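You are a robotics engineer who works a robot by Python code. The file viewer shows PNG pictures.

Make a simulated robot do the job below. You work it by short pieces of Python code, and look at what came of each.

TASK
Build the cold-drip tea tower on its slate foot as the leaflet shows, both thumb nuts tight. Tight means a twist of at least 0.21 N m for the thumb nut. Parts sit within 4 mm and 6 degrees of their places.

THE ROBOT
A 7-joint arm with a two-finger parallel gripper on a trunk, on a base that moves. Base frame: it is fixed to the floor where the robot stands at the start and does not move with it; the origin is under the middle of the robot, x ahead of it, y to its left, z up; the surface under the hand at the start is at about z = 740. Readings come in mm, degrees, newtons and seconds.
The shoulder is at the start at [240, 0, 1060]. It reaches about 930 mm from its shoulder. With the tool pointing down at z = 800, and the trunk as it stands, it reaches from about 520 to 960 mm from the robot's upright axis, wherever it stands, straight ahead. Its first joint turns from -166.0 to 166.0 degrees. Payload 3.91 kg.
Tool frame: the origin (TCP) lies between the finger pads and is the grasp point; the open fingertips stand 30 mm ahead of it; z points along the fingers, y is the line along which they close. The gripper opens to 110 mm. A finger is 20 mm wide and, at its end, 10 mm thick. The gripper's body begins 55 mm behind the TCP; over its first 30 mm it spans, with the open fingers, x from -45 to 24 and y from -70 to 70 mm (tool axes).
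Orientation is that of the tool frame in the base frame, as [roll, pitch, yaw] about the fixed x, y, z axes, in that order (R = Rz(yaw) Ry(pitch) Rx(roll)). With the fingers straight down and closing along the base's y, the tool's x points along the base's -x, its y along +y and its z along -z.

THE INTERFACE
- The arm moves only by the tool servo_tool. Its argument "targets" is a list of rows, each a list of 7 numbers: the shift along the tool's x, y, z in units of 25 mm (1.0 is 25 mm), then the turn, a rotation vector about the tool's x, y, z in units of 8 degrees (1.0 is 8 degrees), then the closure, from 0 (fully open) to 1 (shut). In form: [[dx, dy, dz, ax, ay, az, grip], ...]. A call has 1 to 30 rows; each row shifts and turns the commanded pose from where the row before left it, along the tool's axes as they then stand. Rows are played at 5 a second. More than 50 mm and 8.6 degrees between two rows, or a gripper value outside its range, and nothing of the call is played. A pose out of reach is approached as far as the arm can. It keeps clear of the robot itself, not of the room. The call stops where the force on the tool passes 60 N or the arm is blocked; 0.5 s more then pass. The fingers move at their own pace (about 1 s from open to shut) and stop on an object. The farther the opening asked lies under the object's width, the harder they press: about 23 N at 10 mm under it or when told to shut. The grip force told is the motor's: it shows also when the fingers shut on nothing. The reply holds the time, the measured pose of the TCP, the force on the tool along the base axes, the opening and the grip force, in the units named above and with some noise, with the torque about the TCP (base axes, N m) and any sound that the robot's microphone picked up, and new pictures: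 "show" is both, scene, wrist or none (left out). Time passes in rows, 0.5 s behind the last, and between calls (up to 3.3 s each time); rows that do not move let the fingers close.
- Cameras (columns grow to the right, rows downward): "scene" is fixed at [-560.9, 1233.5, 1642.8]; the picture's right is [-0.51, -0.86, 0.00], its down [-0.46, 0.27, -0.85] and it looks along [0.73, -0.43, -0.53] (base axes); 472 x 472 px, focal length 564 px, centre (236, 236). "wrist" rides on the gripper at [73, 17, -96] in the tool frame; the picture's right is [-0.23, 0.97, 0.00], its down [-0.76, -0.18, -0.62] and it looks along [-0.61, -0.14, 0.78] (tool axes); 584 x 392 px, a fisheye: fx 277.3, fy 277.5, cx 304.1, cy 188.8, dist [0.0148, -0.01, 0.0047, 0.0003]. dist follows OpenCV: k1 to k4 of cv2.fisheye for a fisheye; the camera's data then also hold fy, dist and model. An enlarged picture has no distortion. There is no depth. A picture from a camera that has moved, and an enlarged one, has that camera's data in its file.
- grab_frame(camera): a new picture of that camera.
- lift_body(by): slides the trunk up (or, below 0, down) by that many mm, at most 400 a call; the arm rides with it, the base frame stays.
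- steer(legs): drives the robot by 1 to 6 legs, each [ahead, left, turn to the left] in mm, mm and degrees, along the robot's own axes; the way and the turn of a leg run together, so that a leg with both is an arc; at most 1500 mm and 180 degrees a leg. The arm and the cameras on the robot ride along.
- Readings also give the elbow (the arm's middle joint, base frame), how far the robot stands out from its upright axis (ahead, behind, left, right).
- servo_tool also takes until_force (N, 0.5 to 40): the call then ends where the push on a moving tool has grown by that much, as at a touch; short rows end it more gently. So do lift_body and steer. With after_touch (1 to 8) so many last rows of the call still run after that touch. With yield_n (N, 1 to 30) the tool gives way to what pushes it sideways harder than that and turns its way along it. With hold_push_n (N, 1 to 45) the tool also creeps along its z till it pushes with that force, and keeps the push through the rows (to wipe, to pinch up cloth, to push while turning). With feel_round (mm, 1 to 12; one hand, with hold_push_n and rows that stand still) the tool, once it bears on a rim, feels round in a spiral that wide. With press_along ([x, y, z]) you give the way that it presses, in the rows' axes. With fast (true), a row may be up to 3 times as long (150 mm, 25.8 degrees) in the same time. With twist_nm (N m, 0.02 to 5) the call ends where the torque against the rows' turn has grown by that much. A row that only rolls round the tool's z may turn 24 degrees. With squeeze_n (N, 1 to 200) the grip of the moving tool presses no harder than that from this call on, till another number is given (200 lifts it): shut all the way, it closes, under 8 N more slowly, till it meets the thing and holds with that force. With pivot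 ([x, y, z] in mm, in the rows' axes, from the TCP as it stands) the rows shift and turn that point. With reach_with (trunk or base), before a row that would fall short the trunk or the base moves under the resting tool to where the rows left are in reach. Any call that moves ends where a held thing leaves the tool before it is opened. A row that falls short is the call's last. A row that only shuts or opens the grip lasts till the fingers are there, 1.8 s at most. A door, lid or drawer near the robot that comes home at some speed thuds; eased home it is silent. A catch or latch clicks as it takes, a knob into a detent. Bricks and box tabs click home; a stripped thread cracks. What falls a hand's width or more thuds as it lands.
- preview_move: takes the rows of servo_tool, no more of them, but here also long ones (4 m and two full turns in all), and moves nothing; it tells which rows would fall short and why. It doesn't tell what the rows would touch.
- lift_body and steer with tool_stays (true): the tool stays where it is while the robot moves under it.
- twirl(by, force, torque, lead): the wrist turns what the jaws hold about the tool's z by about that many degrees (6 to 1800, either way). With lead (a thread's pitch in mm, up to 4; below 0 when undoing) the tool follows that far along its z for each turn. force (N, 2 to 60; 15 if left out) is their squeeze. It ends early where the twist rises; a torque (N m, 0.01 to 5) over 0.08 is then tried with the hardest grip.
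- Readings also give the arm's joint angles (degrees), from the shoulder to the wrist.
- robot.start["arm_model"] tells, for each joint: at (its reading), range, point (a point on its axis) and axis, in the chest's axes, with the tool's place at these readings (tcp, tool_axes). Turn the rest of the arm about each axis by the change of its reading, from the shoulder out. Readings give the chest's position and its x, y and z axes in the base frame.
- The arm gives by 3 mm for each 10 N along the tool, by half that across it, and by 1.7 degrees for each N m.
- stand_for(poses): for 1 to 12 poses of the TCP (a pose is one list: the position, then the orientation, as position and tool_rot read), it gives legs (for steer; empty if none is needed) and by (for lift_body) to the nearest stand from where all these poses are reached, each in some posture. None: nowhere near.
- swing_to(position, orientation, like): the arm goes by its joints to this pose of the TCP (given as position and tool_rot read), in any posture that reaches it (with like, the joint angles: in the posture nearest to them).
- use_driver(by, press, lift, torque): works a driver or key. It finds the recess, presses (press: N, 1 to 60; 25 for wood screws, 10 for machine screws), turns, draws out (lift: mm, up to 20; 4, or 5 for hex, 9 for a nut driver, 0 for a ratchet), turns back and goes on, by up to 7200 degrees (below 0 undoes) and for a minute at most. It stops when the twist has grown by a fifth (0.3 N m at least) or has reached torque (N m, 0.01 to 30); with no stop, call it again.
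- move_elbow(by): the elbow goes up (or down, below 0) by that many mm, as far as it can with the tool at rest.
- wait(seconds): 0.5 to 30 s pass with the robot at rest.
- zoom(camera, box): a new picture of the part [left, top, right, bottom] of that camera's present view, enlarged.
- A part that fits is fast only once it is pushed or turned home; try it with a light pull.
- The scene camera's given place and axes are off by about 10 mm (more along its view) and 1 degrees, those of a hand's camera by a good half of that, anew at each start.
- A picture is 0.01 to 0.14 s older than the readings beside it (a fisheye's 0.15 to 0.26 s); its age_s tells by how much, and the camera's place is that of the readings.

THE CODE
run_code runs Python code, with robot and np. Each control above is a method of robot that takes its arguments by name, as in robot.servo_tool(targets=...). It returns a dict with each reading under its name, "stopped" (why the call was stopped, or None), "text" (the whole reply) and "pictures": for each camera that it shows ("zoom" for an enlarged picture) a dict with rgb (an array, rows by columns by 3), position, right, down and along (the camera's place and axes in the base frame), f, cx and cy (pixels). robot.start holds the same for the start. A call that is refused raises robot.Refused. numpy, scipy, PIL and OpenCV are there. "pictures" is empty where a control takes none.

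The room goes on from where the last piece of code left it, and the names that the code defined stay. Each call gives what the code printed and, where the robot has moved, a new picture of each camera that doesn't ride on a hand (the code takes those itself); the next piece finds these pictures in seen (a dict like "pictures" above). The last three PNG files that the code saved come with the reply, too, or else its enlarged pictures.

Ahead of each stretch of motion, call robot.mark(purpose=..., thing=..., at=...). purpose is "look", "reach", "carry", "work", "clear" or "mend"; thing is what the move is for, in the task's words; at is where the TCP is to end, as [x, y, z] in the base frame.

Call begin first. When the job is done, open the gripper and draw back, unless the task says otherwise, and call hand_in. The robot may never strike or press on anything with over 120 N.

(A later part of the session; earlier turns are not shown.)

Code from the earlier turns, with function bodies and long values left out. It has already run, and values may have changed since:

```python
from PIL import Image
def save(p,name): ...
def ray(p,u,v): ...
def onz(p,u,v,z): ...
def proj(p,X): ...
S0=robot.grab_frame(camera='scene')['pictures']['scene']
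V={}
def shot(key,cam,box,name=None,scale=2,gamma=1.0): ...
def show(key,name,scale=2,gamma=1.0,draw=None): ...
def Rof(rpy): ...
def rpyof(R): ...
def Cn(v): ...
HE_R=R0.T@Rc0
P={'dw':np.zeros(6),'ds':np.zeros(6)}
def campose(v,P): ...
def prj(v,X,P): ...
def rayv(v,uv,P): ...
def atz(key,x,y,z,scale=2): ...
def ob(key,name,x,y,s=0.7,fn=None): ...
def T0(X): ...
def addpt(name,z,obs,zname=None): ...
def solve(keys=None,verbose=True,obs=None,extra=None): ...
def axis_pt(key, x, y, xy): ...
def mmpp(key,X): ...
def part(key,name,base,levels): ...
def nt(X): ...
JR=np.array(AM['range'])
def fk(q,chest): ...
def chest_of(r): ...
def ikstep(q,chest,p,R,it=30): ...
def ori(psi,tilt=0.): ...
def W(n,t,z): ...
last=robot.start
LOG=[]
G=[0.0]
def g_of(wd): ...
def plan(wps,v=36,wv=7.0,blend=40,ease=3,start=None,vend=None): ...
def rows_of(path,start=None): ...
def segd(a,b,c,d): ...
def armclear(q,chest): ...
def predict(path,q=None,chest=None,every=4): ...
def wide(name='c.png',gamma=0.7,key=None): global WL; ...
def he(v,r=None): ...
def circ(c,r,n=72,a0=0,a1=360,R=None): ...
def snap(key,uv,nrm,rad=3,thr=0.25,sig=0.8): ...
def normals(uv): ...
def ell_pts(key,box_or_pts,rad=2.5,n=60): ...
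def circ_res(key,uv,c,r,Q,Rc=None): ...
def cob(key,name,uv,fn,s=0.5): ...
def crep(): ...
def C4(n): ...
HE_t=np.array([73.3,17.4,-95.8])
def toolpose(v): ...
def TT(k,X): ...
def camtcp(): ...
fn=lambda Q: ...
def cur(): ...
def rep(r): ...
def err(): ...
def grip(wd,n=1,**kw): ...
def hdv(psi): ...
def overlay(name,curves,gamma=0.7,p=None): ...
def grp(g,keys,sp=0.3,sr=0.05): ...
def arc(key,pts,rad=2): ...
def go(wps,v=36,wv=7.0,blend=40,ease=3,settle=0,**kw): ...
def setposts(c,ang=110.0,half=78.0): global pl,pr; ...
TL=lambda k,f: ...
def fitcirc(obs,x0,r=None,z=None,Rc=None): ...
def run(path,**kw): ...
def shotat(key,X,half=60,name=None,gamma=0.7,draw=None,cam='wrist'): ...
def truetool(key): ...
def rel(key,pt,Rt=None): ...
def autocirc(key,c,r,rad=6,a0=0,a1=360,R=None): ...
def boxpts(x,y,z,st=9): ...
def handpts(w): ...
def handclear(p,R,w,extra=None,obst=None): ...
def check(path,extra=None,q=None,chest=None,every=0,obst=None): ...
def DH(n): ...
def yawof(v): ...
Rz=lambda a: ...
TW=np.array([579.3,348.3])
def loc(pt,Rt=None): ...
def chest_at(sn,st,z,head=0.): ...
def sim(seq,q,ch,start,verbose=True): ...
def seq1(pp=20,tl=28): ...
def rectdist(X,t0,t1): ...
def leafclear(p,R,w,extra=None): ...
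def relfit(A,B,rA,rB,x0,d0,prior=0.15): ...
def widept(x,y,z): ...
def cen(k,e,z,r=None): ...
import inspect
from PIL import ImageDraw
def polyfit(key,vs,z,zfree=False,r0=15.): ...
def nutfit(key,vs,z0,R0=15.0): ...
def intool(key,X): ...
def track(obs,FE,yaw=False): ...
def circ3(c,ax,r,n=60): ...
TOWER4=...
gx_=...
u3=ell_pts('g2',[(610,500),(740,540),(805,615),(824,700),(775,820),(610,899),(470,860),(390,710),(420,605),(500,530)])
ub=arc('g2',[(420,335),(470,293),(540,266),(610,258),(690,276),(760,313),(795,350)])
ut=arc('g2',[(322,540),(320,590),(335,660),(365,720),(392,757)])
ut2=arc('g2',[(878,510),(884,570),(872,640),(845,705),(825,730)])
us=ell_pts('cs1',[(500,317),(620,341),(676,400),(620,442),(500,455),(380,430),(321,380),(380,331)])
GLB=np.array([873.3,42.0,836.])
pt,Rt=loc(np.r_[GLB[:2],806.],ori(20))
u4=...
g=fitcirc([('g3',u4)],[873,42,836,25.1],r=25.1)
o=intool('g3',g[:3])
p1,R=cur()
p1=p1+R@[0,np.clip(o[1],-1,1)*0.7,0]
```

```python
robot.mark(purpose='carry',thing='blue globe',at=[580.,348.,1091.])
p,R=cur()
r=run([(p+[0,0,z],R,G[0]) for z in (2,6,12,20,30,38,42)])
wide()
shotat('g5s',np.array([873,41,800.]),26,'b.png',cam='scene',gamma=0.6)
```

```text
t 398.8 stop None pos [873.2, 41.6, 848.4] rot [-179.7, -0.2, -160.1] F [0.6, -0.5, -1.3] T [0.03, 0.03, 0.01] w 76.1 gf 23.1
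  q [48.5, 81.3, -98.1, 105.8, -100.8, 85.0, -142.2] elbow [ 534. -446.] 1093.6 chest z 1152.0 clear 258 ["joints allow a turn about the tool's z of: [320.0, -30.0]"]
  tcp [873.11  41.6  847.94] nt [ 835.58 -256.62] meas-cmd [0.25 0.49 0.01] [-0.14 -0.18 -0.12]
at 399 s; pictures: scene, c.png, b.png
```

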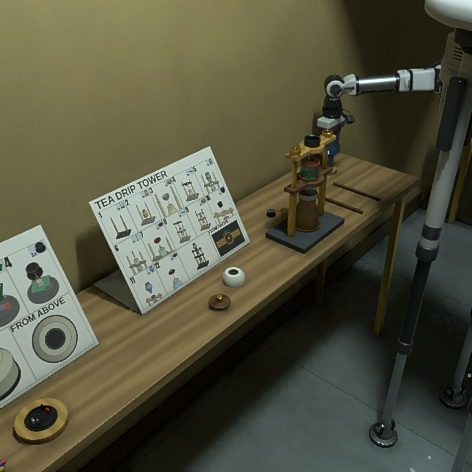

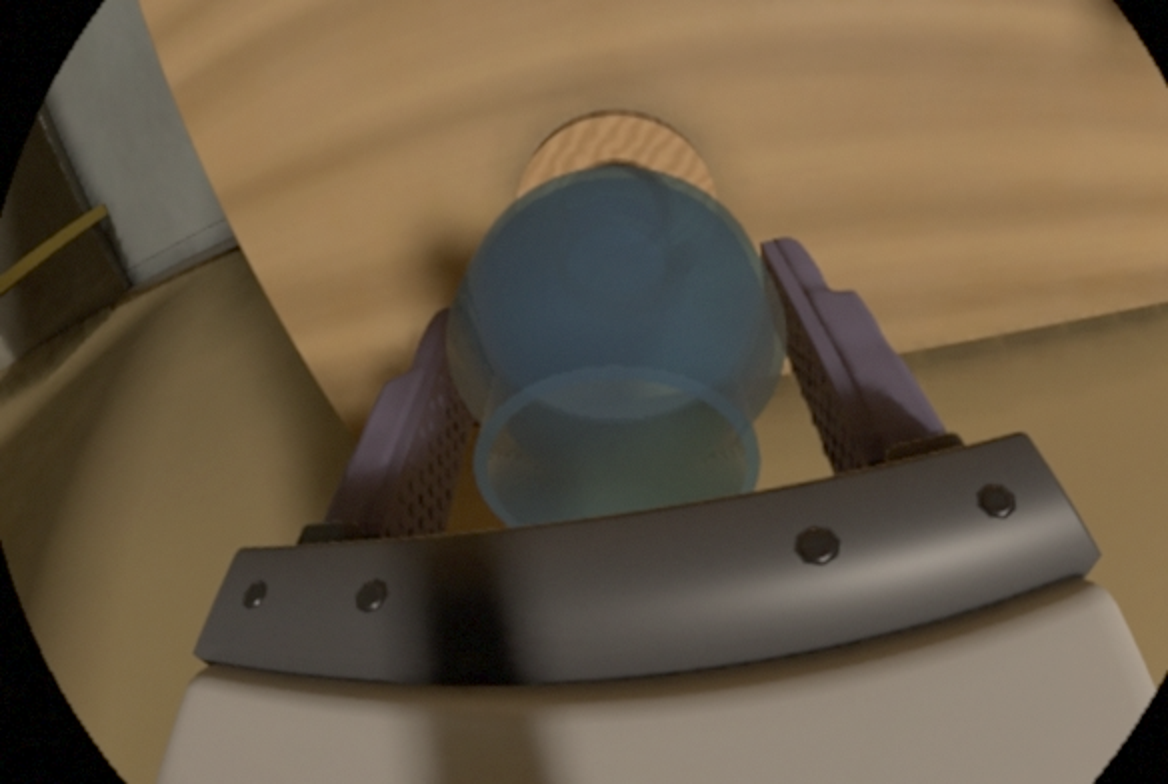

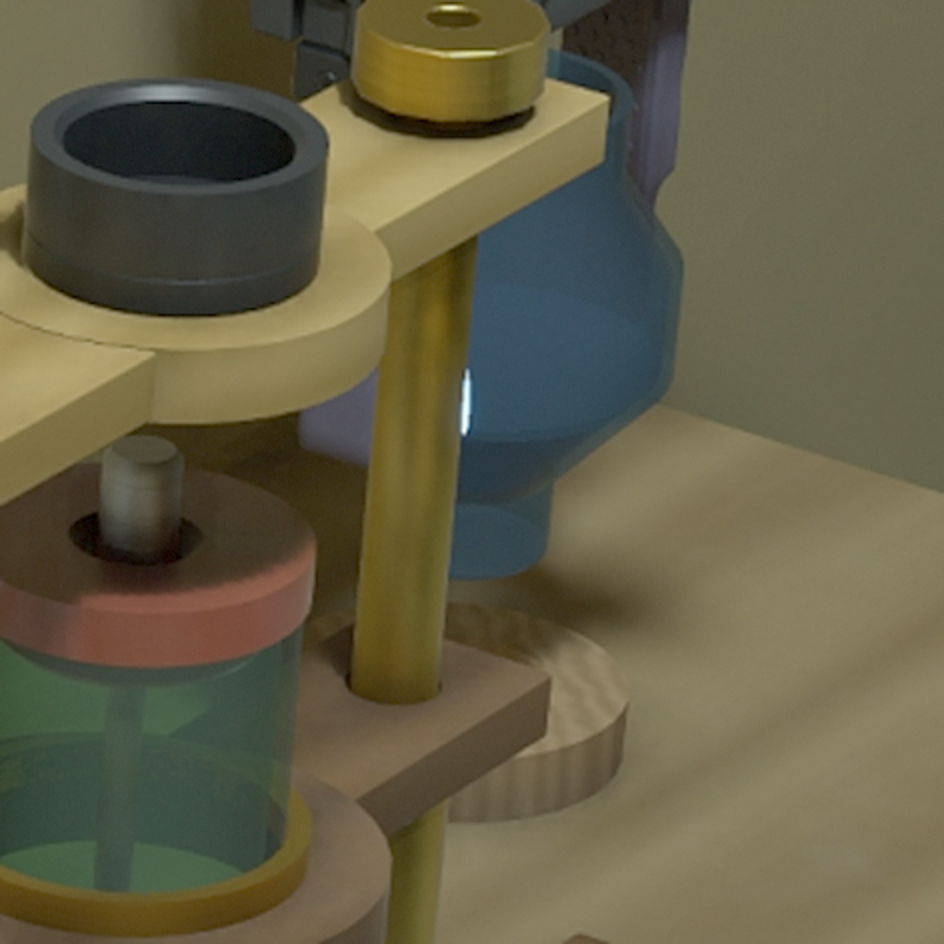

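```python
p,R=cur();T=np.array([580.0,347.9])
path=plan([(p+[-3,2,35],R),(W(745,-70,1120),ori(20)),(W(668,105,1140),ori(20)),(np.r_[T,1132],ori(20)),(np.r_[T,1121],ori(20))],v=32,blend=28)
check(path,extra=gx_,every=0)
r=run(path+[path[-1]]*2)
wide()
shotat('g6s',np.r_[TW,1075],28,'b.png',cam='scene',gamma=0.6)
shotat('g6',np.r_[TW,1090],140,'a.png',gamma=0.6)
```

```text
rows 22 hand clear [257 257 247 229 210 193 179 168 155 138 125 114 103  85  61  41  29  30  28  22  17  13]
min clear 162
t 403.9 stop None pos [581.7, 348.2, 1119.1] rot [-180.0, 0.4, -160.1] F [0.0, 0.0, -1.7] T [0.0, -0.02, -0.01] w 76.1 gf 22.6
  q [2.0, 109.2, -72.5, 119.0, -65.0, 95.2, -79.6] elbow [ 697. -228.] 1276.8 chest z 1149.6 clear 161 ['mean force: [0.18, 0.0, -1.53]', "joints allow a turn about the tool's z of: [260.0, -100.0]"]
  tcp [ 581.07  347.29 1119.14] nt [664.36 129.92] meas-cmd [ 1.07 -0.61 -1.86] [ 0.09 -0.25 -0.14]
at 404 s; pictures: scene, c.png, b.png, a.png
```

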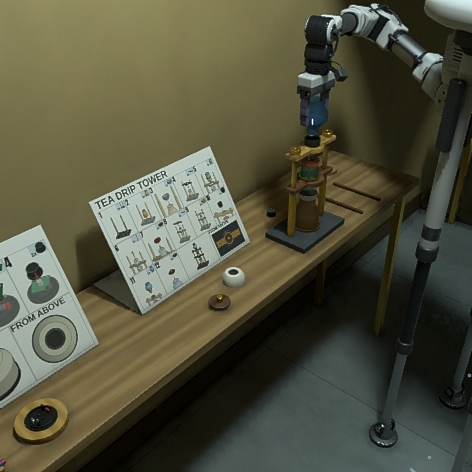

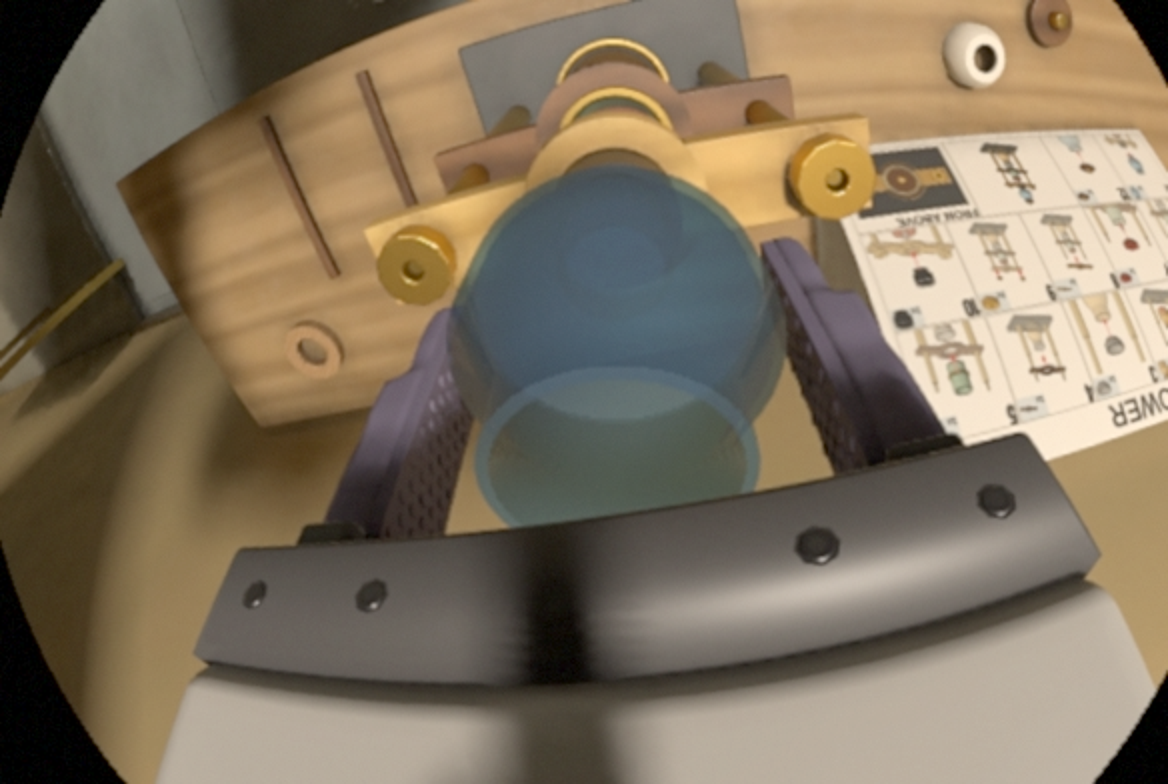

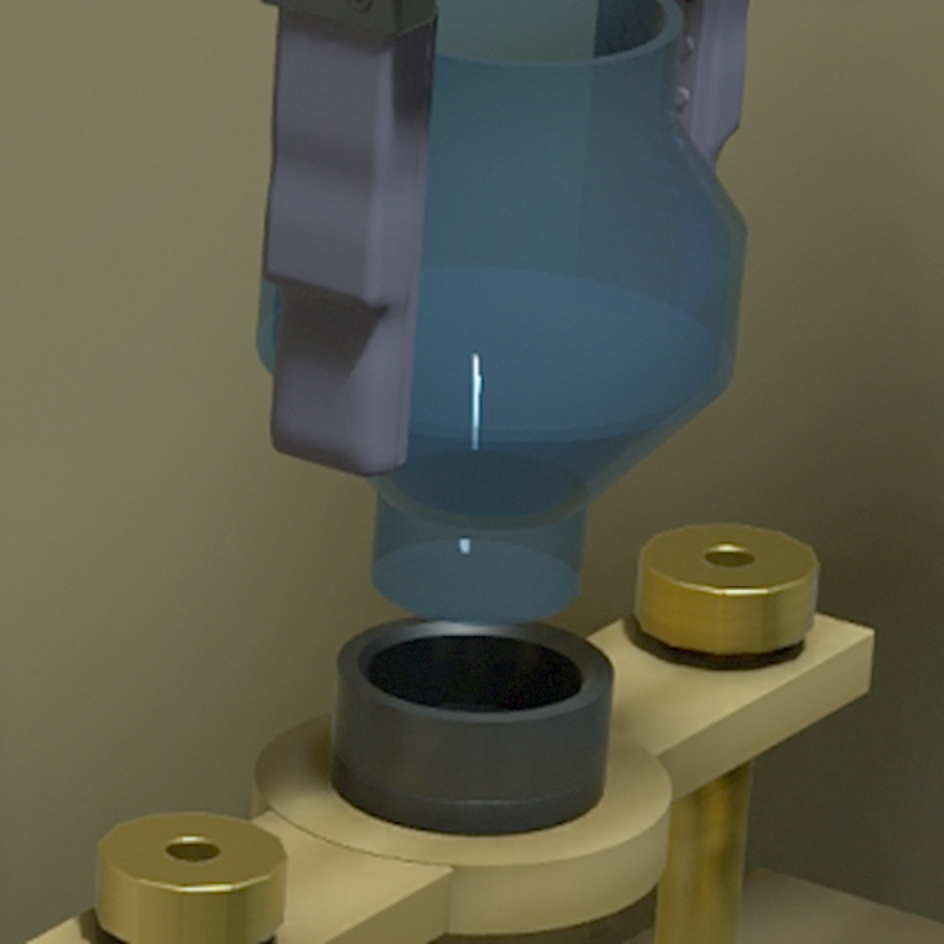

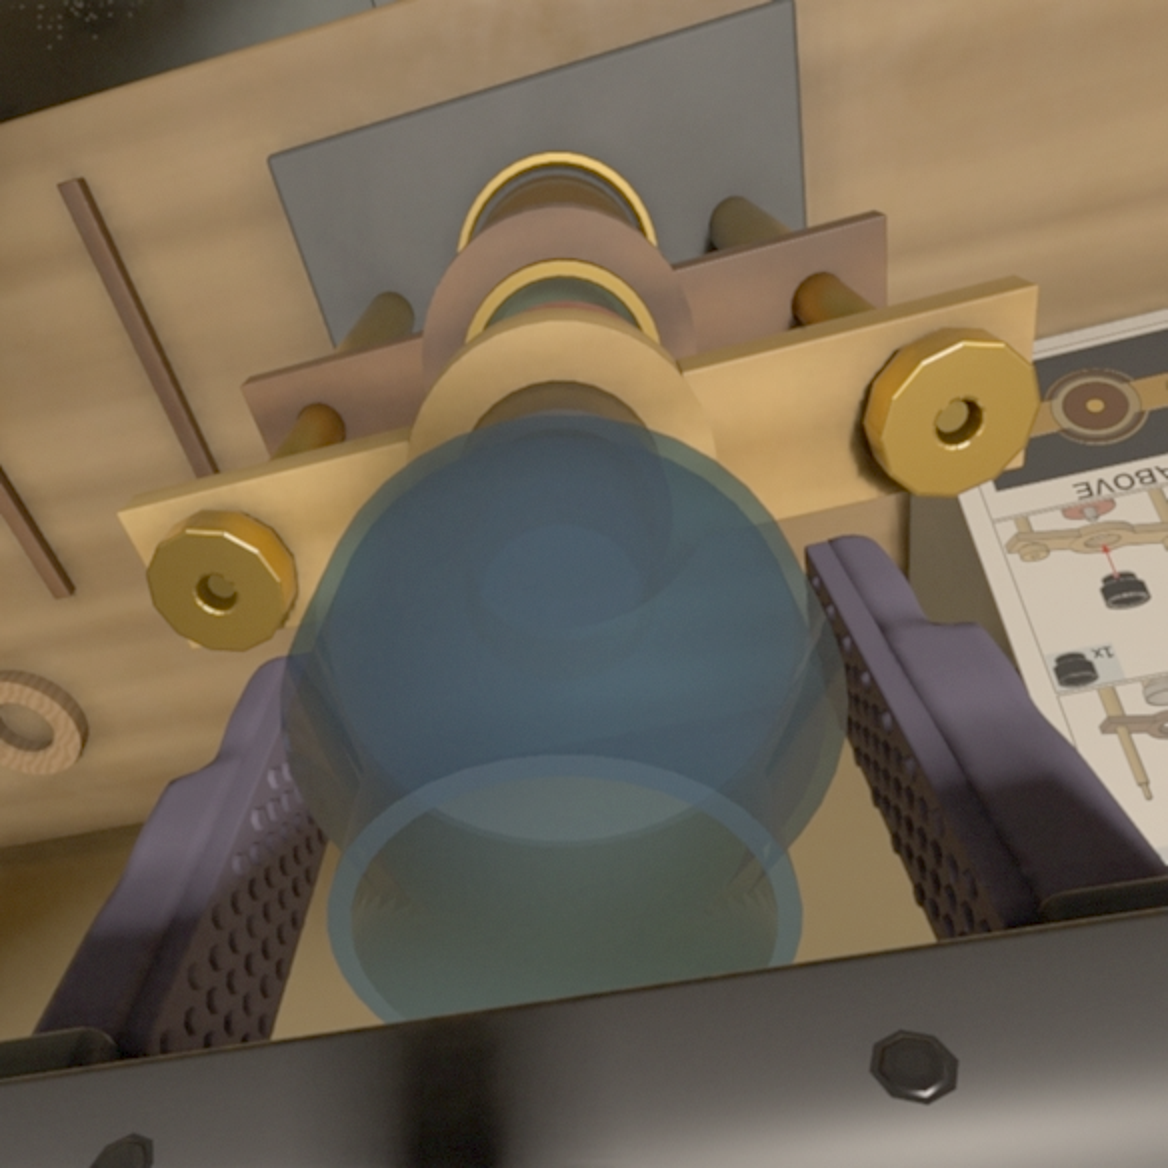

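```python
print('scene spigot',axis_pt('g6s',372,578,TW),axis_pt('g6s',582,584,TW),'cup',axis_pt('g6s',336,662,TW),axis_pt('g6s',613,670,TW))
shotat('g7',np.r_[TW,1030]+[-15,-5,0],52,'a.png',gamma=0.6)
u5=arc('g6',[(380,1018),(343,970),(328,915),(345,850),(400,800),(480,765),(560,755),(660,770),(740,812),(787,865),(803,915),(795,958)])
gt=fitcirc([('g6',u5)],[580,348,1149,25.1],r=25.1);print(intool('g6',gt[:3]))
ub=arc('g6',[(360,530),(410,467),(480,427),(560,411),(640,424),(720,465),(770,520)])
gb=fitcirc([('g6',ub)],[580,348,1094,38],z=gt[2]-55);print(intool('g6',gb[:3]))
ub0=arc('g4',[(340,195),(400,143),(490,102),(585,89),(690,104),(780,148),(840,205)])
gb0=fitcirc([('g4',ub0)],[873,42,781,38],z=780.8);print(intool('g4',gb0[:3]))
```

```text
scene spigot (np.float64(1056.3230682173235), array(14.83)) (np.float64(1056.8699370702052), array(-18.69)) cup (np.float64(1041.692387411901), array(19.8)) (np.float64(1042.470873529059), array(-24.64))
   fit [ 580.93  346.76 1149.04   25.1 ] rms 0.24 n 27
[  0.17  -0.44 -29.9 ]
   fit [ 579.83  346.93 1094.04   36.84] rms 0.94 n 23
[ 1.4   0.08 25.09]
   fit [872.1   42.21 780.8   37.71] rms 0.20 n 27
[ 0.45 -0.08 24.85]
at 404 s; pictures: a.png
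```

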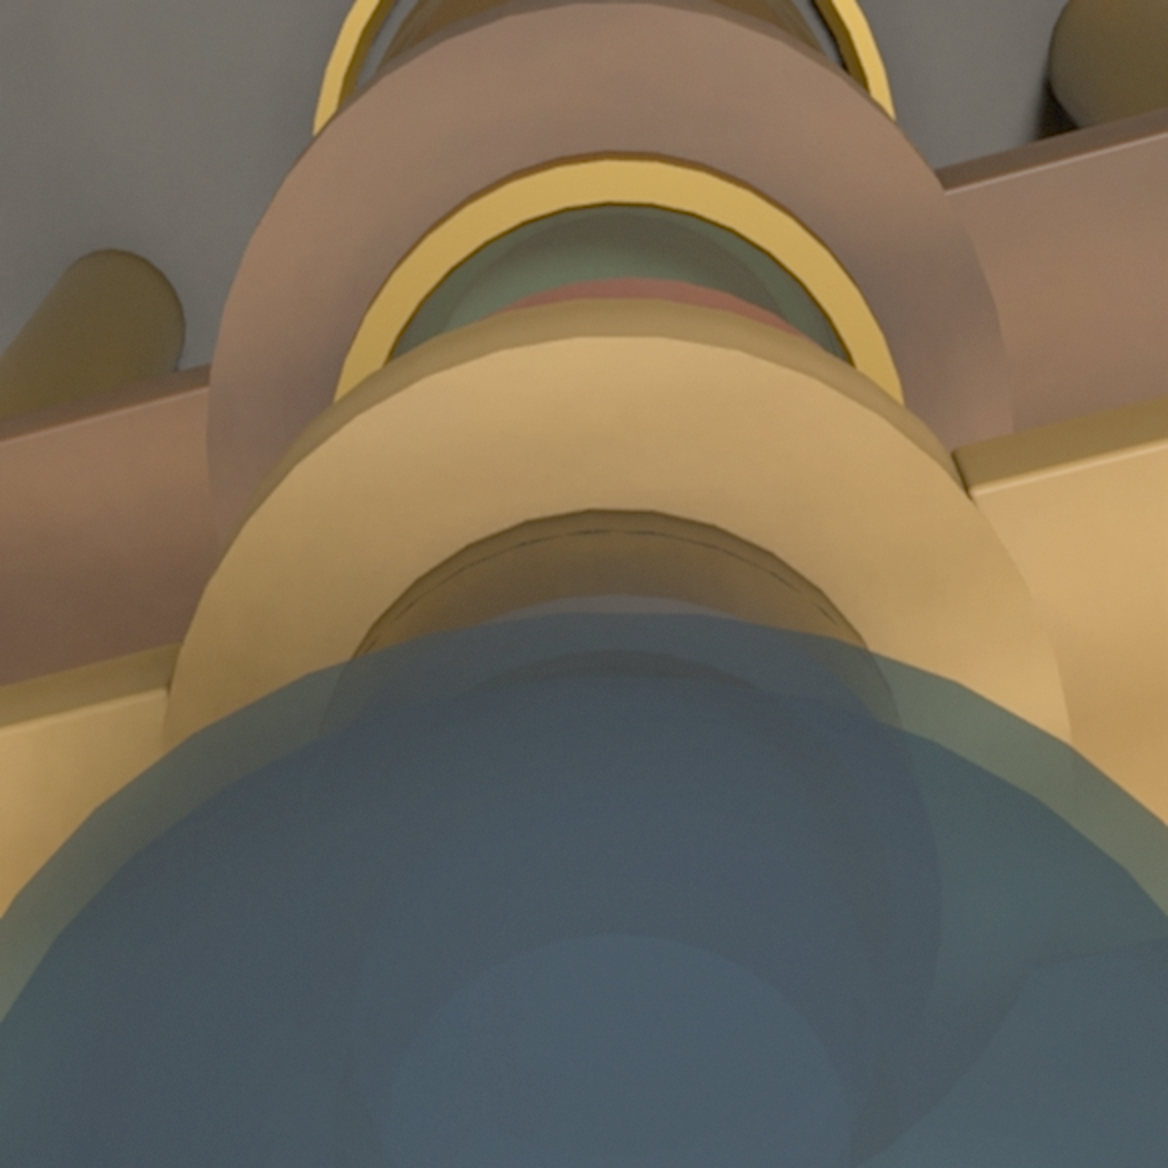

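```python
uc=arc('g7',[(356,652),(400,600),(470,546),(545,517),(620,509),(710,527),(790,570),(845,615),(868,648)])
ub=arc('g7',[(20,890),(100,805),(210,722),(350,660),(480,625),(620,613),(780,626),(960,682),(1080,750),(1160,818)])
zb=gt[2]-55;zc=(gt[2]-95.5)-14.6-18.0
for z in(zc-1,zc,zc+1): cb=fitcirc([('g7',uc)],[580,348,z,22.7],z=z,r=22.7)
cb=fitcirc([('g7',uc)],[580,348,zc,22.7],z=zc,r=22.7)
gb=fitcirc([('g7',ub)],[580,348,zb,38],z=zb,r=38.0);print(intool('g7',gb[:3]))
gb2=fitcirc([('g7',ub)],[580,348,zb,38],z=zb)
bot=gb[:3]+(gb[:3]-gt[:3])*40.5/55;print('bottom',bot,'cup-bottom',cb[:2]-bot[:2],'cup-belly',cb[:2]-gb[:2])
```

```text
fit [ 581.18  347.35 1019.94   22.7 ] rms 0.25 n 28
   fit [ 580.93  347.31 1020.94   22.7 ] rms 0.36 n 28
   fit [ 580.69  347.27 1021.94   22.7 ] rms 0.49 n 28
   fit [ 580.93  347.31 1020.94   22.7 ] rms 0.36 n 28
   fit [ 581.06  347.12 1094.04   38.  ] rms 0.56 n 27
[ 0.18 -0.15 25.1 ]
   fit [ 580.6   347.01 1094.04   37.56] rms 0.33 n 27
bottom [ 581.16  347.39 1053.54] cup-bottom [-0.23 -0.08] cup-belly [-0.13  0.19]
at 404 s; pictures: none, as the robot has not moved
```

```python
p,R=cur();dd=np.array([-0.3,-0.25,0])
zs=[2,5,8.5,11.5,13.5,15,16.5,18.2,20.2,22.4,24.4,26,27.2,28.3,29.4,30.5,31.6,32.7]
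r=run([(p+dd+[0,0,-z],R,G[0]) for z in zs],until_force=4)
print('went',p[2]-cur()[0][2])
wide()
shotat('g8s',np.r_[TW,1070],32,'b.png',cam='scene',gamma=0.6)
```

```text
t 407.9 stop stopped in row 17: the force on the tool changed by as much as was asked; the commanded pose now lies on the row's line, as far along as the tool got pos [581.4, 347.1, 1092.3] rot [-180.0, 0.4, -160.1] F [0.2, 0.2, 0.8] T [-0.03, 0.02, 0.03] w 76.1 gf 23.0
  q [2.0, 107.5, -75.4, 121.1, -67.8, 92.9, -78.8] elbow [ 700. -225.] 1267.0 chest z 1149.6 clear 134 ["joints allow a turn about the tool's z of: [250.0, -100.0]", "stopped in row 17: the force on the tool changed by as much as was asked; the commanded pose now lies on the row's line, as far along as the tool got"]
  tcp [ 581.05  347.57 1092.68] nt [664.44 130.2 ] meas-cmd [ 1.35 -0.08  0.  ] [ 0.23 -0.18 -0.1 ]
went 28.324665694786518
at 408 s; pictures: scene, c.png, b.png
```

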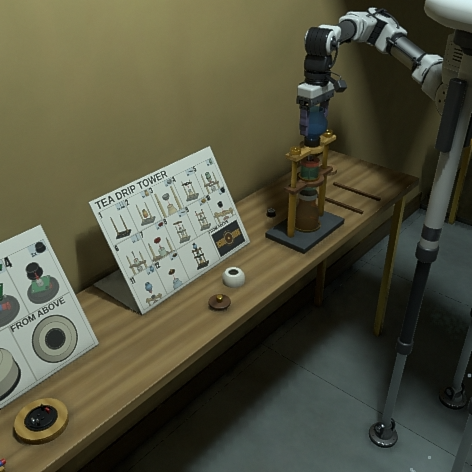

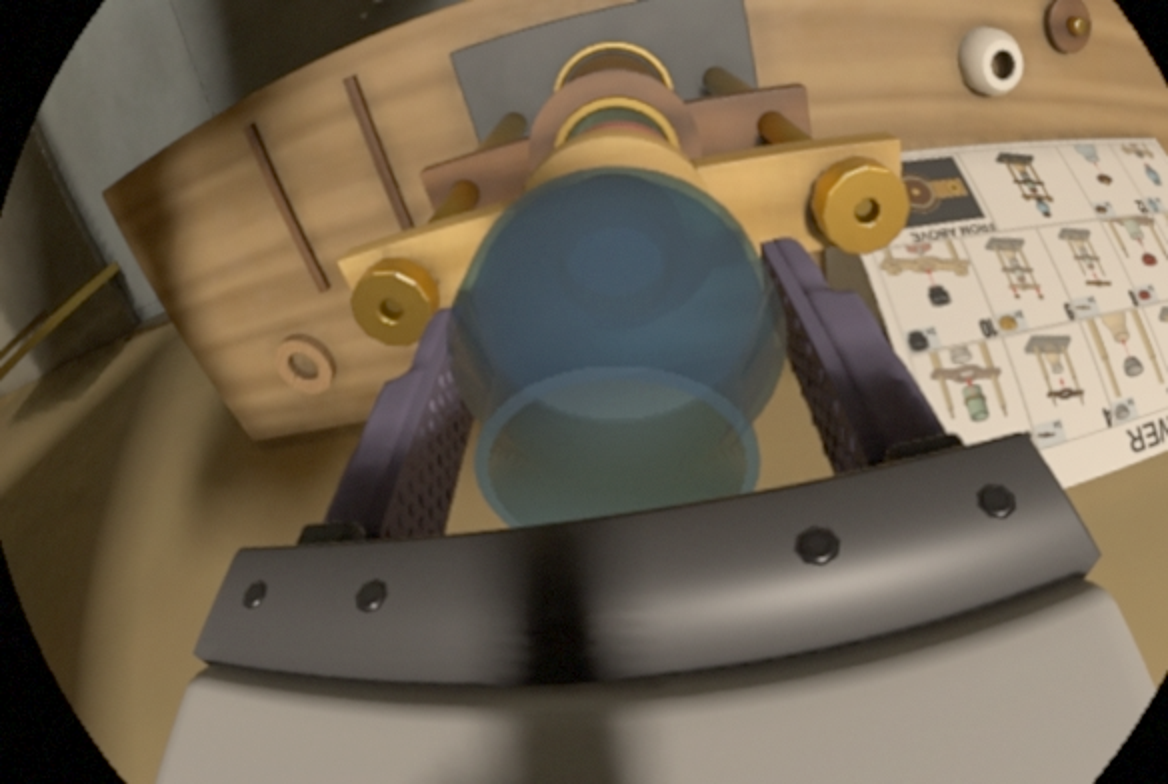

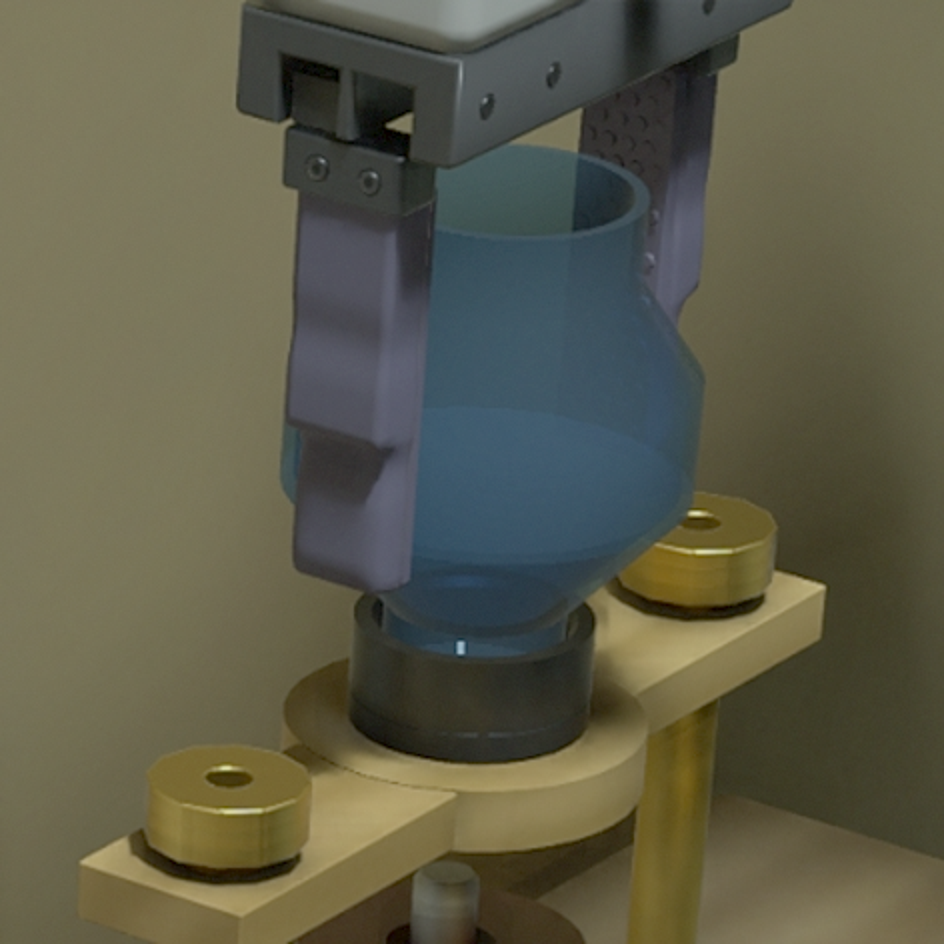

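```python
TOWER5=TOWER4+[(np.r_[TW,1060],np.r_[TW,1090],41),(np.r_[TW,1090],np.r_[TW,1102],30)]
OBST=TOWER5
wide(None);Xl=widept(1069,27,752);print(Xl,nt(Xl))
LID=np.array([404.7,735.4,767.])
q0=np.array(last['joint angles']);ch0=chest_of(last);p,R=cur()
G0=G[0];G[0]=g_of(40)
q1,st1=sim([('up',[(np.r_[p[:2],1172],R)])],q0,ch0,cur())
sh0=fk(q1,ch0)[2][1];print('shoulder',nt(sh0))
def trial(dn,dt,psL,psT,verbose=False):
    d=W(dn,dt,0)-W(0,0,0);ch=(ch0[0]+d,ch0[1]);st=(st1[0]+d,st1[1]);q=q1;mn=1e9;me=0;marg=1e9;hc=1e9
    seq=[[(np.r_[LID[:2],900],ori(psL)),(np.r_[LID[:2],784],ori(psL))],[(np.r_[LID[:2],860],ori(psL)),(W(640,300,1175),ori(psT)),(np.r_[TW,1185],ori(psT)),(np.r_[TW,1158],ori(psT))]]
    out=[]
    for wps in seq:
        path=plan(wps,v=45,wv=8,blend=35,start=st)
        for p_,R_,g_ in path:
            q,e=ikstep(q,ch,p_,R_);mn=min(mn,armclear(q,ch));me=max(me,e);m=np.minimum(q-JR[:,0],JR[:,1]-q)
            if m.min()<marg: marg=m.min();j=m.argmin()+1
        st=path[-1][:2];out.append(q.round())
    print(dn,dt,'clear %.0f err %.2f marg j%d %.0f'%(mn,me,j,marg),*out)
for dn in(-100,-150,-200):
    for dt in(380,460,540,620): trial(dn,dt,20,20)
G[0]=G0
```

```text
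[409.97 737.76 752.  ] [635.64 555.27]
up         q [  2. 112. -67. 114. -60. 100. -81.] elbow [ 689. -222.] 1300 minclear 52 err 0.000 lim j2 12
shoulder [ 373.74 -128.24]
-100 380 clear -18 err 0.00 marg j6 4 [  -9.   85. -110.  105. -100.   72.  -84.] [  53.  100.  -63.  112.  -70.  110. -136.]
-100 460 clear -11 err 0.00 marg j6 3 [   4.   84. -111.  114. -104.   73.  -88.] [  60.  100.  -65.  107.  -72.  111. -149.]
-100 540 clear 16 err 0.00 marg j6 3 [  18.   83. -112.  121. -108.   75.  -94.] [  65.  101.  -67.   98.  -75.  110. -163.]
-100 620 clear 73 err 0.07 marg j6 0 [  33.   81. -112.  125. -111.   77. -105.] [  64.   97.  -65.   87.  -84.  115. -172.]
-150 380 clear 10 err 0.00 marg j6 6 [  -9.   84. -108.   97.  -99.   73.  -93.] [  48.  103.  -68.  103.  -72.  108. -140.]
-150 460 clear 24 err 0.00 marg j6 5 [   4.   83. -109.  106. -102.   74.  -96.] [  54.  102.  -69.   97.  -74.  109. -152.]
-150 540 clear 57 err 0.00 marg j6 5 [  17.   82. -109.  112. -105.   75. -102.] [  58.  103.  -71.   89.  -77.  109. -165.]
-150 620 clear 110 err 0.11 marg j7 0 [  30.   80. -109.  116. -107.   77. -111.] [  56.   97.  -66.   77.  -88.  115. -172.]
-200 380 clear 51 err 0.00 marg j6 7 [ -11.   83. -106.   87.  -97.   74. -101.] [  42.  105.  -72.   93.  -74.  106. -145.]
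-200 460 clear 67 err 0.00 marg j6 6 [   2.   82. -107.   96. -100.   75. -104.] [  47.  104.  -73.   87.  -76.  107. -156.]
-200 540 clear 99 err 0.00 marg j7 3 [  14.   81. -107.  103. -103.   76. -109.] [  50.  104.  -75.   78.  -79.  108. -169.]
-200 620 clear 113 err 0.17 marg j7 0 [  26.   80. -106.  106. -105.   77. -117.] [  48.   99.  -69.   65.  -90.  113. -172.]
at 408 s; pictures: none, as the robot has not moved
```

```python
seenb=[]
for r_ in LOG:
    b=r_.get('robot x, y, heading')
    if b is not None and (not seenb or np.linalg.norm(np.array(b[:2])-seenb[-1][:2])>20): seenb.append(np.array(b))
print([(b.round().tolist(),nt(b[:2]).round().tolist()) for b in seenb])
G0=G[0];G[0]=g_of(40)
for dn,dt in((-170,500),(-180,480),(-190,500),(-160,520)):
    for ps in(20,0,-15): trial(dn,dt,ps,ps)
G[0]=G0
for k in ('q4w','p4w'):pass
# overlay planned base circle on the present scene picture
sc=seen['scene'];I=Image.fromarray((255*(sc['rgb']/255.)**0.55).astype(np.uint8)).resize((944,944),Image.BICUBIC);d=ImageDraw.Draw(I)
qq=dict(S0);c,R_=campose(S0,P);qq.update(position=c,right=R_[:,0],down=R_[:,1],along=R_[:,2])
b=np.array([157,10,0])+W(-180,490,0);print(b)
for cc,col in(((157,10),'cyan'),(b[:2],'red'),((-57,370),'yellow')):
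    uv=proj(qq,circ(np.r_[cc,0],340,72))*2;d.line([tuple(x) for x in uv],fill=col)
I.save('a.png')
```

```text
[([2.0, 2.0, 0.0], [2.0, 1.0]), ([-57.0, 370.0, -0.0], [72.0, 367.0]), ([155.0, 9.0, -1.0], [149.0, -44.0])]
-170 500 clear 55 err 0.00 marg j6 5 [   9.   82. -108.  106. -103.   75. -102.] [  53.  103.  -71.   90.  -76.  108. -160.]
-170 500 clear 56 err 0.00 marg j6 7 [   9.   84. -110.  106. -101.   73.  -81.] [  54.  105.  -73.   90.  -75.  107. -141.]
-170 500 clear 57 err 0.00 marg j6 8 [   8.   86. -111.  106. -100.   71.  -66.] [  54.  106.  -74.   90.  -73.  105. -126.]
-180 480 clear 56 err 0.00 marg j6 6 [   6.   82. -108.  102. -102.   75. -102.] [  51.  103.  -72.   90.  -76.  108. -158.]
-180 480 clear 57 err 0.00 marg j6 7 [   5.   84. -109.  102. -100.   73.  -81.] [  51.  105.  -73.   90.  -74.  106. -138.]
-180 480 clear 58 err 0.00 marg j6 9 [   5.   86. -110.  102.  -99.   71.  -66.] [  52.  106.  -75.   90.  -73.  105. -124.]
-190 500 clear 73 err 0.00 marg j6 6 [   8.   82. -107.  102. -102.   75. -105.] [  50.  104.  -73.   85.  -77.  108. -162.]
-190 500 clear 73 err 0.00 marg j6 7 [   8.   84. -109.  102. -100.   73.  -84.] [  51.  105.  -74.   85.  -75.  106. -142.]
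-190 500 clear 74 err 0.00 marg j6 9 [   7.   85. -110.  102.  -99.   72.  -69.] [  51.  107.  -76.   85.  -74.  105. -127.]
-160 520 clear 55 err 0.00 marg j6 5 [  13.   82. -109.  109. -104.   75. -102.] [  55.  103.  -71.   89.  -77.  109. -163.]
-160 520 clear 56 err 0.00 marg j6 7 [  12.   84. -110.  109. -103.   73.  -81.] [  56.  104.  -73.   89.  -75.  107. -143.]
-160 520 clear 56 err 0.00 marg j6 8 [  12.   86. -111.  109. -102.   72.  -66.] [  56.  106.  -74.   89.  -74.  106. -128.]
[-178.34  410.06    0.  ]
at 408 s; pictures: a.png
```

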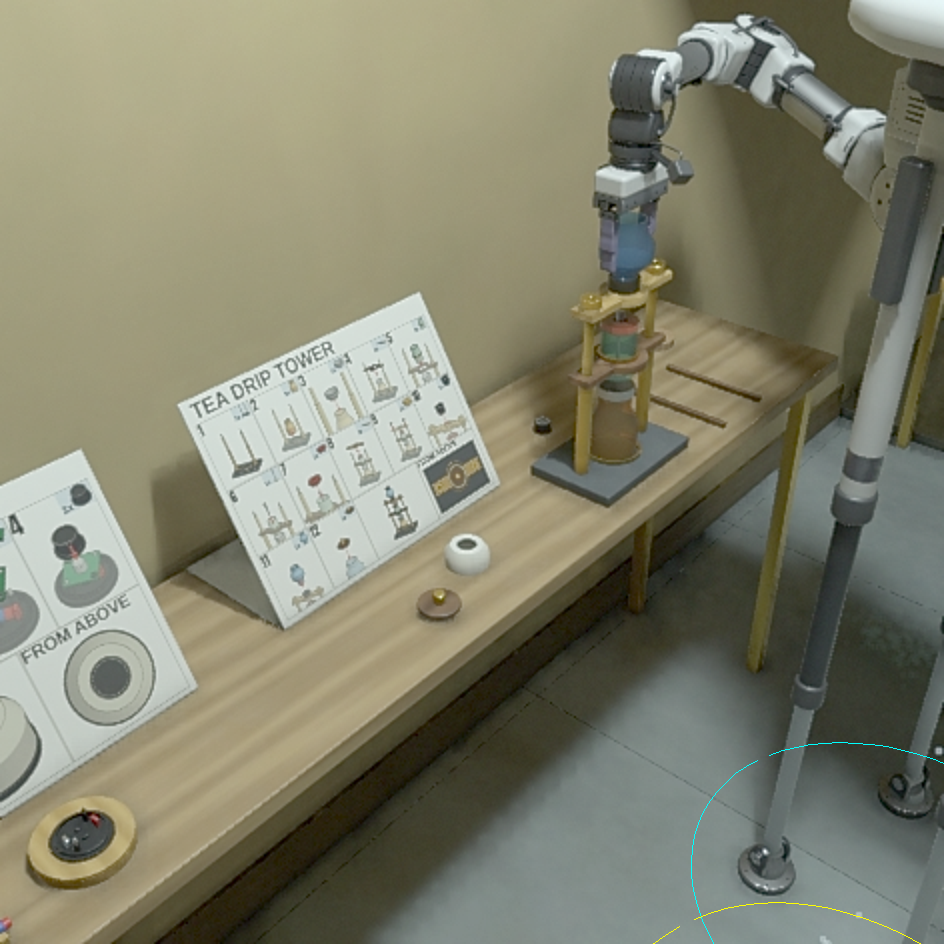

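```python
def floorpts(pose,pix):
    p_,R_=pose;Rc=R_@HE_R;c=p_+R_@HE_t
    v=dict(WL);v.update(position=c,right=Rc[:,0],down=Rc[:,1],along=Rc[:,2]);V['tmp']=v
    return np.array([atz('tmp',x,y,0.) for x,y in pix])
X=floorpts(toolpose(V['q5w']),[(300,440),(320,428),(450,447),(590,455),(215,620),(75,500),(614,375)])
print(X.round(),np.linalg.norm(X[:,:2]-[-178,410],axis=1).round())
X=floorpts(toolpose(V['q4w']),[(1020,248),(845,450),(897,442),(870,170),(970,95)])
print(X.round(),np.linalg.norm(X[:,:2]-[-178,410],axis=1).round())
```

```text
[[ 1792.  -449.     0.]
 [ 1734.  -379.     0.]
 [ 1771.    -3.     0.]
 [ 1758.   423.     0.]
 [ 2931. -1049.     0.]
 [ 2166. -1256.     0.]
 [ 1438.   459.     0.]] [2149. 2068. 1992. 1936. 3434. 2876. 1616.]
[[ 961. 1344.    0.]
 [1647. 1195.    0.]
 [1596. 1338.    0.]
 [ 830.  929.    0.]
 [ 670. 1064.    0.]] [1473. 1987. 2002. 1134. 1071.]
at 408 s; pictures: none, as the robot has not moved
```

```python
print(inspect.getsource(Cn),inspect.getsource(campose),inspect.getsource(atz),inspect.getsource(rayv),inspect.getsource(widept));print([k for k in WL]);print(toolpose(V['q5w']),toolpose(V['q4w']))
```

```text
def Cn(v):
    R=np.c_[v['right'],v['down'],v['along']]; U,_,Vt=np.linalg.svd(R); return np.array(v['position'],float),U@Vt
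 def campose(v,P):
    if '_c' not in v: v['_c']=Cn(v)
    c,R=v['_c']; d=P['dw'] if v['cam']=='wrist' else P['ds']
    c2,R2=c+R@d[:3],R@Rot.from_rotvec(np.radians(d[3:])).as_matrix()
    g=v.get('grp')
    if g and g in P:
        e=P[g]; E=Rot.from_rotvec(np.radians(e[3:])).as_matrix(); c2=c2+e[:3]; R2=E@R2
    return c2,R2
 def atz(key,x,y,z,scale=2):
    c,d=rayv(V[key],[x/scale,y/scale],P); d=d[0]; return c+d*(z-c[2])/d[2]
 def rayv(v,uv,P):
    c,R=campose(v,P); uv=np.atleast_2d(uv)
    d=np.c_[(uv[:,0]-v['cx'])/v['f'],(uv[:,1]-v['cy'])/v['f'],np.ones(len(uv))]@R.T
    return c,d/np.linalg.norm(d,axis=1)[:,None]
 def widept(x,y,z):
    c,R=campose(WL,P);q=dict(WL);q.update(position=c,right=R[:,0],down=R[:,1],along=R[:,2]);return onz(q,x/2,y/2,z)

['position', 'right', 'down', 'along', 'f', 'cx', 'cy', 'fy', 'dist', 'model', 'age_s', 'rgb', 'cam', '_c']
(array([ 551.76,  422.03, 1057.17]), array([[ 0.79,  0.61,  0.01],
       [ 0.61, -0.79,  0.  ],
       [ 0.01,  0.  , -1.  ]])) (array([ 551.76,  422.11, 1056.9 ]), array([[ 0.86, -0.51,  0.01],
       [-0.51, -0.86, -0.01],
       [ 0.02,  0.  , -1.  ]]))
at 408 s; pictures: none, as the robot has not moved
```

```python
def floorpts(pose,pix):
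    p_,R_=pose;Rc=R_@HE_R;c=p_+R_@HE_t
    v={k:WL[k] for k in WL if k!='_c'};v.update(position=c,right=Rc[:,0],down=Rc[:,1],along=Rc[:,2])
    return np.array([np.ravel(onz(v,x/2,y/2,0.)) for x,y in pix])
X=floorpts(toolpose(V['q5w']),[(300,440),(320,428),(450,447),(590,455),(215,620),(75,500),(614,375)])
print(X.round(),np.linalg.norm(X[:,:2]-[-178,410],axis=1).round())
X=floorpts(toolpose(V['q4w']),[(1020,248),(845,450),(897,442),(870,170),(970,95)])
print(X.round(),np.linalg.norm(X[:,:2]-[-178,410],axis=1).round())
```

```text
[[ -855.   887.     0.]
 [ -761.   819.     0.]
 [ -644.   402.     0.]
 [ -493.     4.     0.]
 [-2952.  1509.     0.]
 [-2135.  2326.     0.]
 [ -189.    66.     0.]] [ 828.  712.  466.  514. 2984. 2738.  344.]
[[-479. -114.    0.]
 [-754.  648.    0.]
 [-860.  498.    0.]
 [ -15.  157.    0.]
 [ -17. -159.    0.]] [604. 623. 688. 301. 591.]
at 408 s; pictures: none, as the robot has not moved
```

```python
G0=G[0];G[0]=g_of(40)
for dn,dt in((-125,540),(-125,570),(-125,600),(-110,600),(-135,570)):
    for ps in(-15,-35): trial(dn,dt,ps,ps)
G[0]=G0
```

```text
-125 540 clear 37 err 0.00 marg j6 7 [  16.   86. -113.  117. -104.   71.  -62.] [  62.  105.  -72.   94.  -73.  106. -130.]
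-125 540 clear 40 err 0.00 marg j6 9 [  15.   89. -115.  117. -103.   69.  -42.] [  63.  107.  -74.   94.  -72.  104. -110.]
-125 570 clear 53 err 0.00 marg j6 7 [  21.   86. -113.  119. -105.   72.  -65.] [  63.  105.  -73.   90.  -74.  106. -135.]
-125 570 clear 54 err 0.00 marg j6 9 [  20.   88. -115.  119. -104.   70.  -45.] [  64.  107.  -75.   90.  -73.  104. -115.]
-125 600 clear 73 err 0.00 marg j6 7 [  27.   85. -113.  120. -106.   73.  -69.] [  63.  105.  -74.   85.  -76.  106. -140.]
-125 600 clear 72 err 0.00 marg j6 9 [  26.   87. -114.  120. -105.   71.  -48.] [  64.  107.  -76.   85.  -74.  105. -120.]
-110 600 clear 61 err 0.00 marg j6 7 [  27.   85. -114.  122. -107.   73.  -67.] [  66.  105.  -73.   88.  -75.  107. -139.]
-110 600 clear 61 err 0.00 marg j6 9 [  26.   88. -115.  122. -106.   70.  -46.] [  66.  107.  -75.   88.  -73.  105. -120.]
-135 570 clear 61 err 0.00 marg j6 7 [  21.   85. -112.  117. -105.   72.  -67.] [  62.  105.  -74.   88.  -75.  106. -135.]
-135 570 clear 62 err 0.00 marg j6 9 [  20.   88. -114.  117. -103.   70.  -46.] [  62.  107.  -76.   88.  -73.  104. -116.]
at 408 s; pictures: none, as the robot has not moved
```

```python
p,R=cur()
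robot.mark(purpose='clear',thing='blue globe',at=[float(p[0]),float(p[1]),1176.])
r=grip(96,2)
print(r['gripper_width'])
assert r['gripper_width']>90 and not r['stopped']
r=go([(np.r_[p[:2],1176],R,96)],v=22,ease=2,settle=1)
wide()
shotat('g9',np.r_[TW,1115],75,'a.png',gamma=0.6)
shotat('g9s',np.r_[TW,1085],36,'b.png',cam='scene',gamma=0.6)
```

```text
t 408.8 stop None pos [581.4, 347.1, 1092.3] rot [-180.0, 0.4, -160.1] F [0.3, -0.1, 0.2] T [0.02, -0.05, 0.02] w 95.8 gf 0.0
  q [2.0, 107.5, -75.4, 121.1, -67.8, 92.9, -78.8] elbow [ 700. -225.] 1267.0 chest z 1149.6 clear 48 ['mean force: [-0.04, 0.17, 0.46]', "joints allow a turn about the tool's z of: [250.0, -100.0]"]
  tcp [ 581.04  347.57 1092.66] nt [664.42 130.2 ] meas-cmd [ 1.34 -0.08 -0.01] [ 0.23 -0.18 -0.1 ]
95.8
t 410.5 stop None pos [581.2, 346.5, 1176.8] rot [-180.0, 0.3, -160.1] F [-0.5, -0.6, 0.2] T [-0.02, -0.02, 0.01] w 95.8 gf 0.2
  q [1.7, 112.6, -67.0, 113.9, -59.9, 100.0, -81.1] elbow [ 691. -225.] 1299.9 chest z 1149.6 clear 131 ["joints allow a turn about the tool's z of: [260.0, -90.0]"]
  tcp [ 581.27  346.42 1176.6 ] nt [664.25 129.04] meas-cmd [ 1.57 -1.23  0.6 ] [ 0.12 -0.14  0.  ]
at 411 s; pictures: scene, c.png, a.png, b.png
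```

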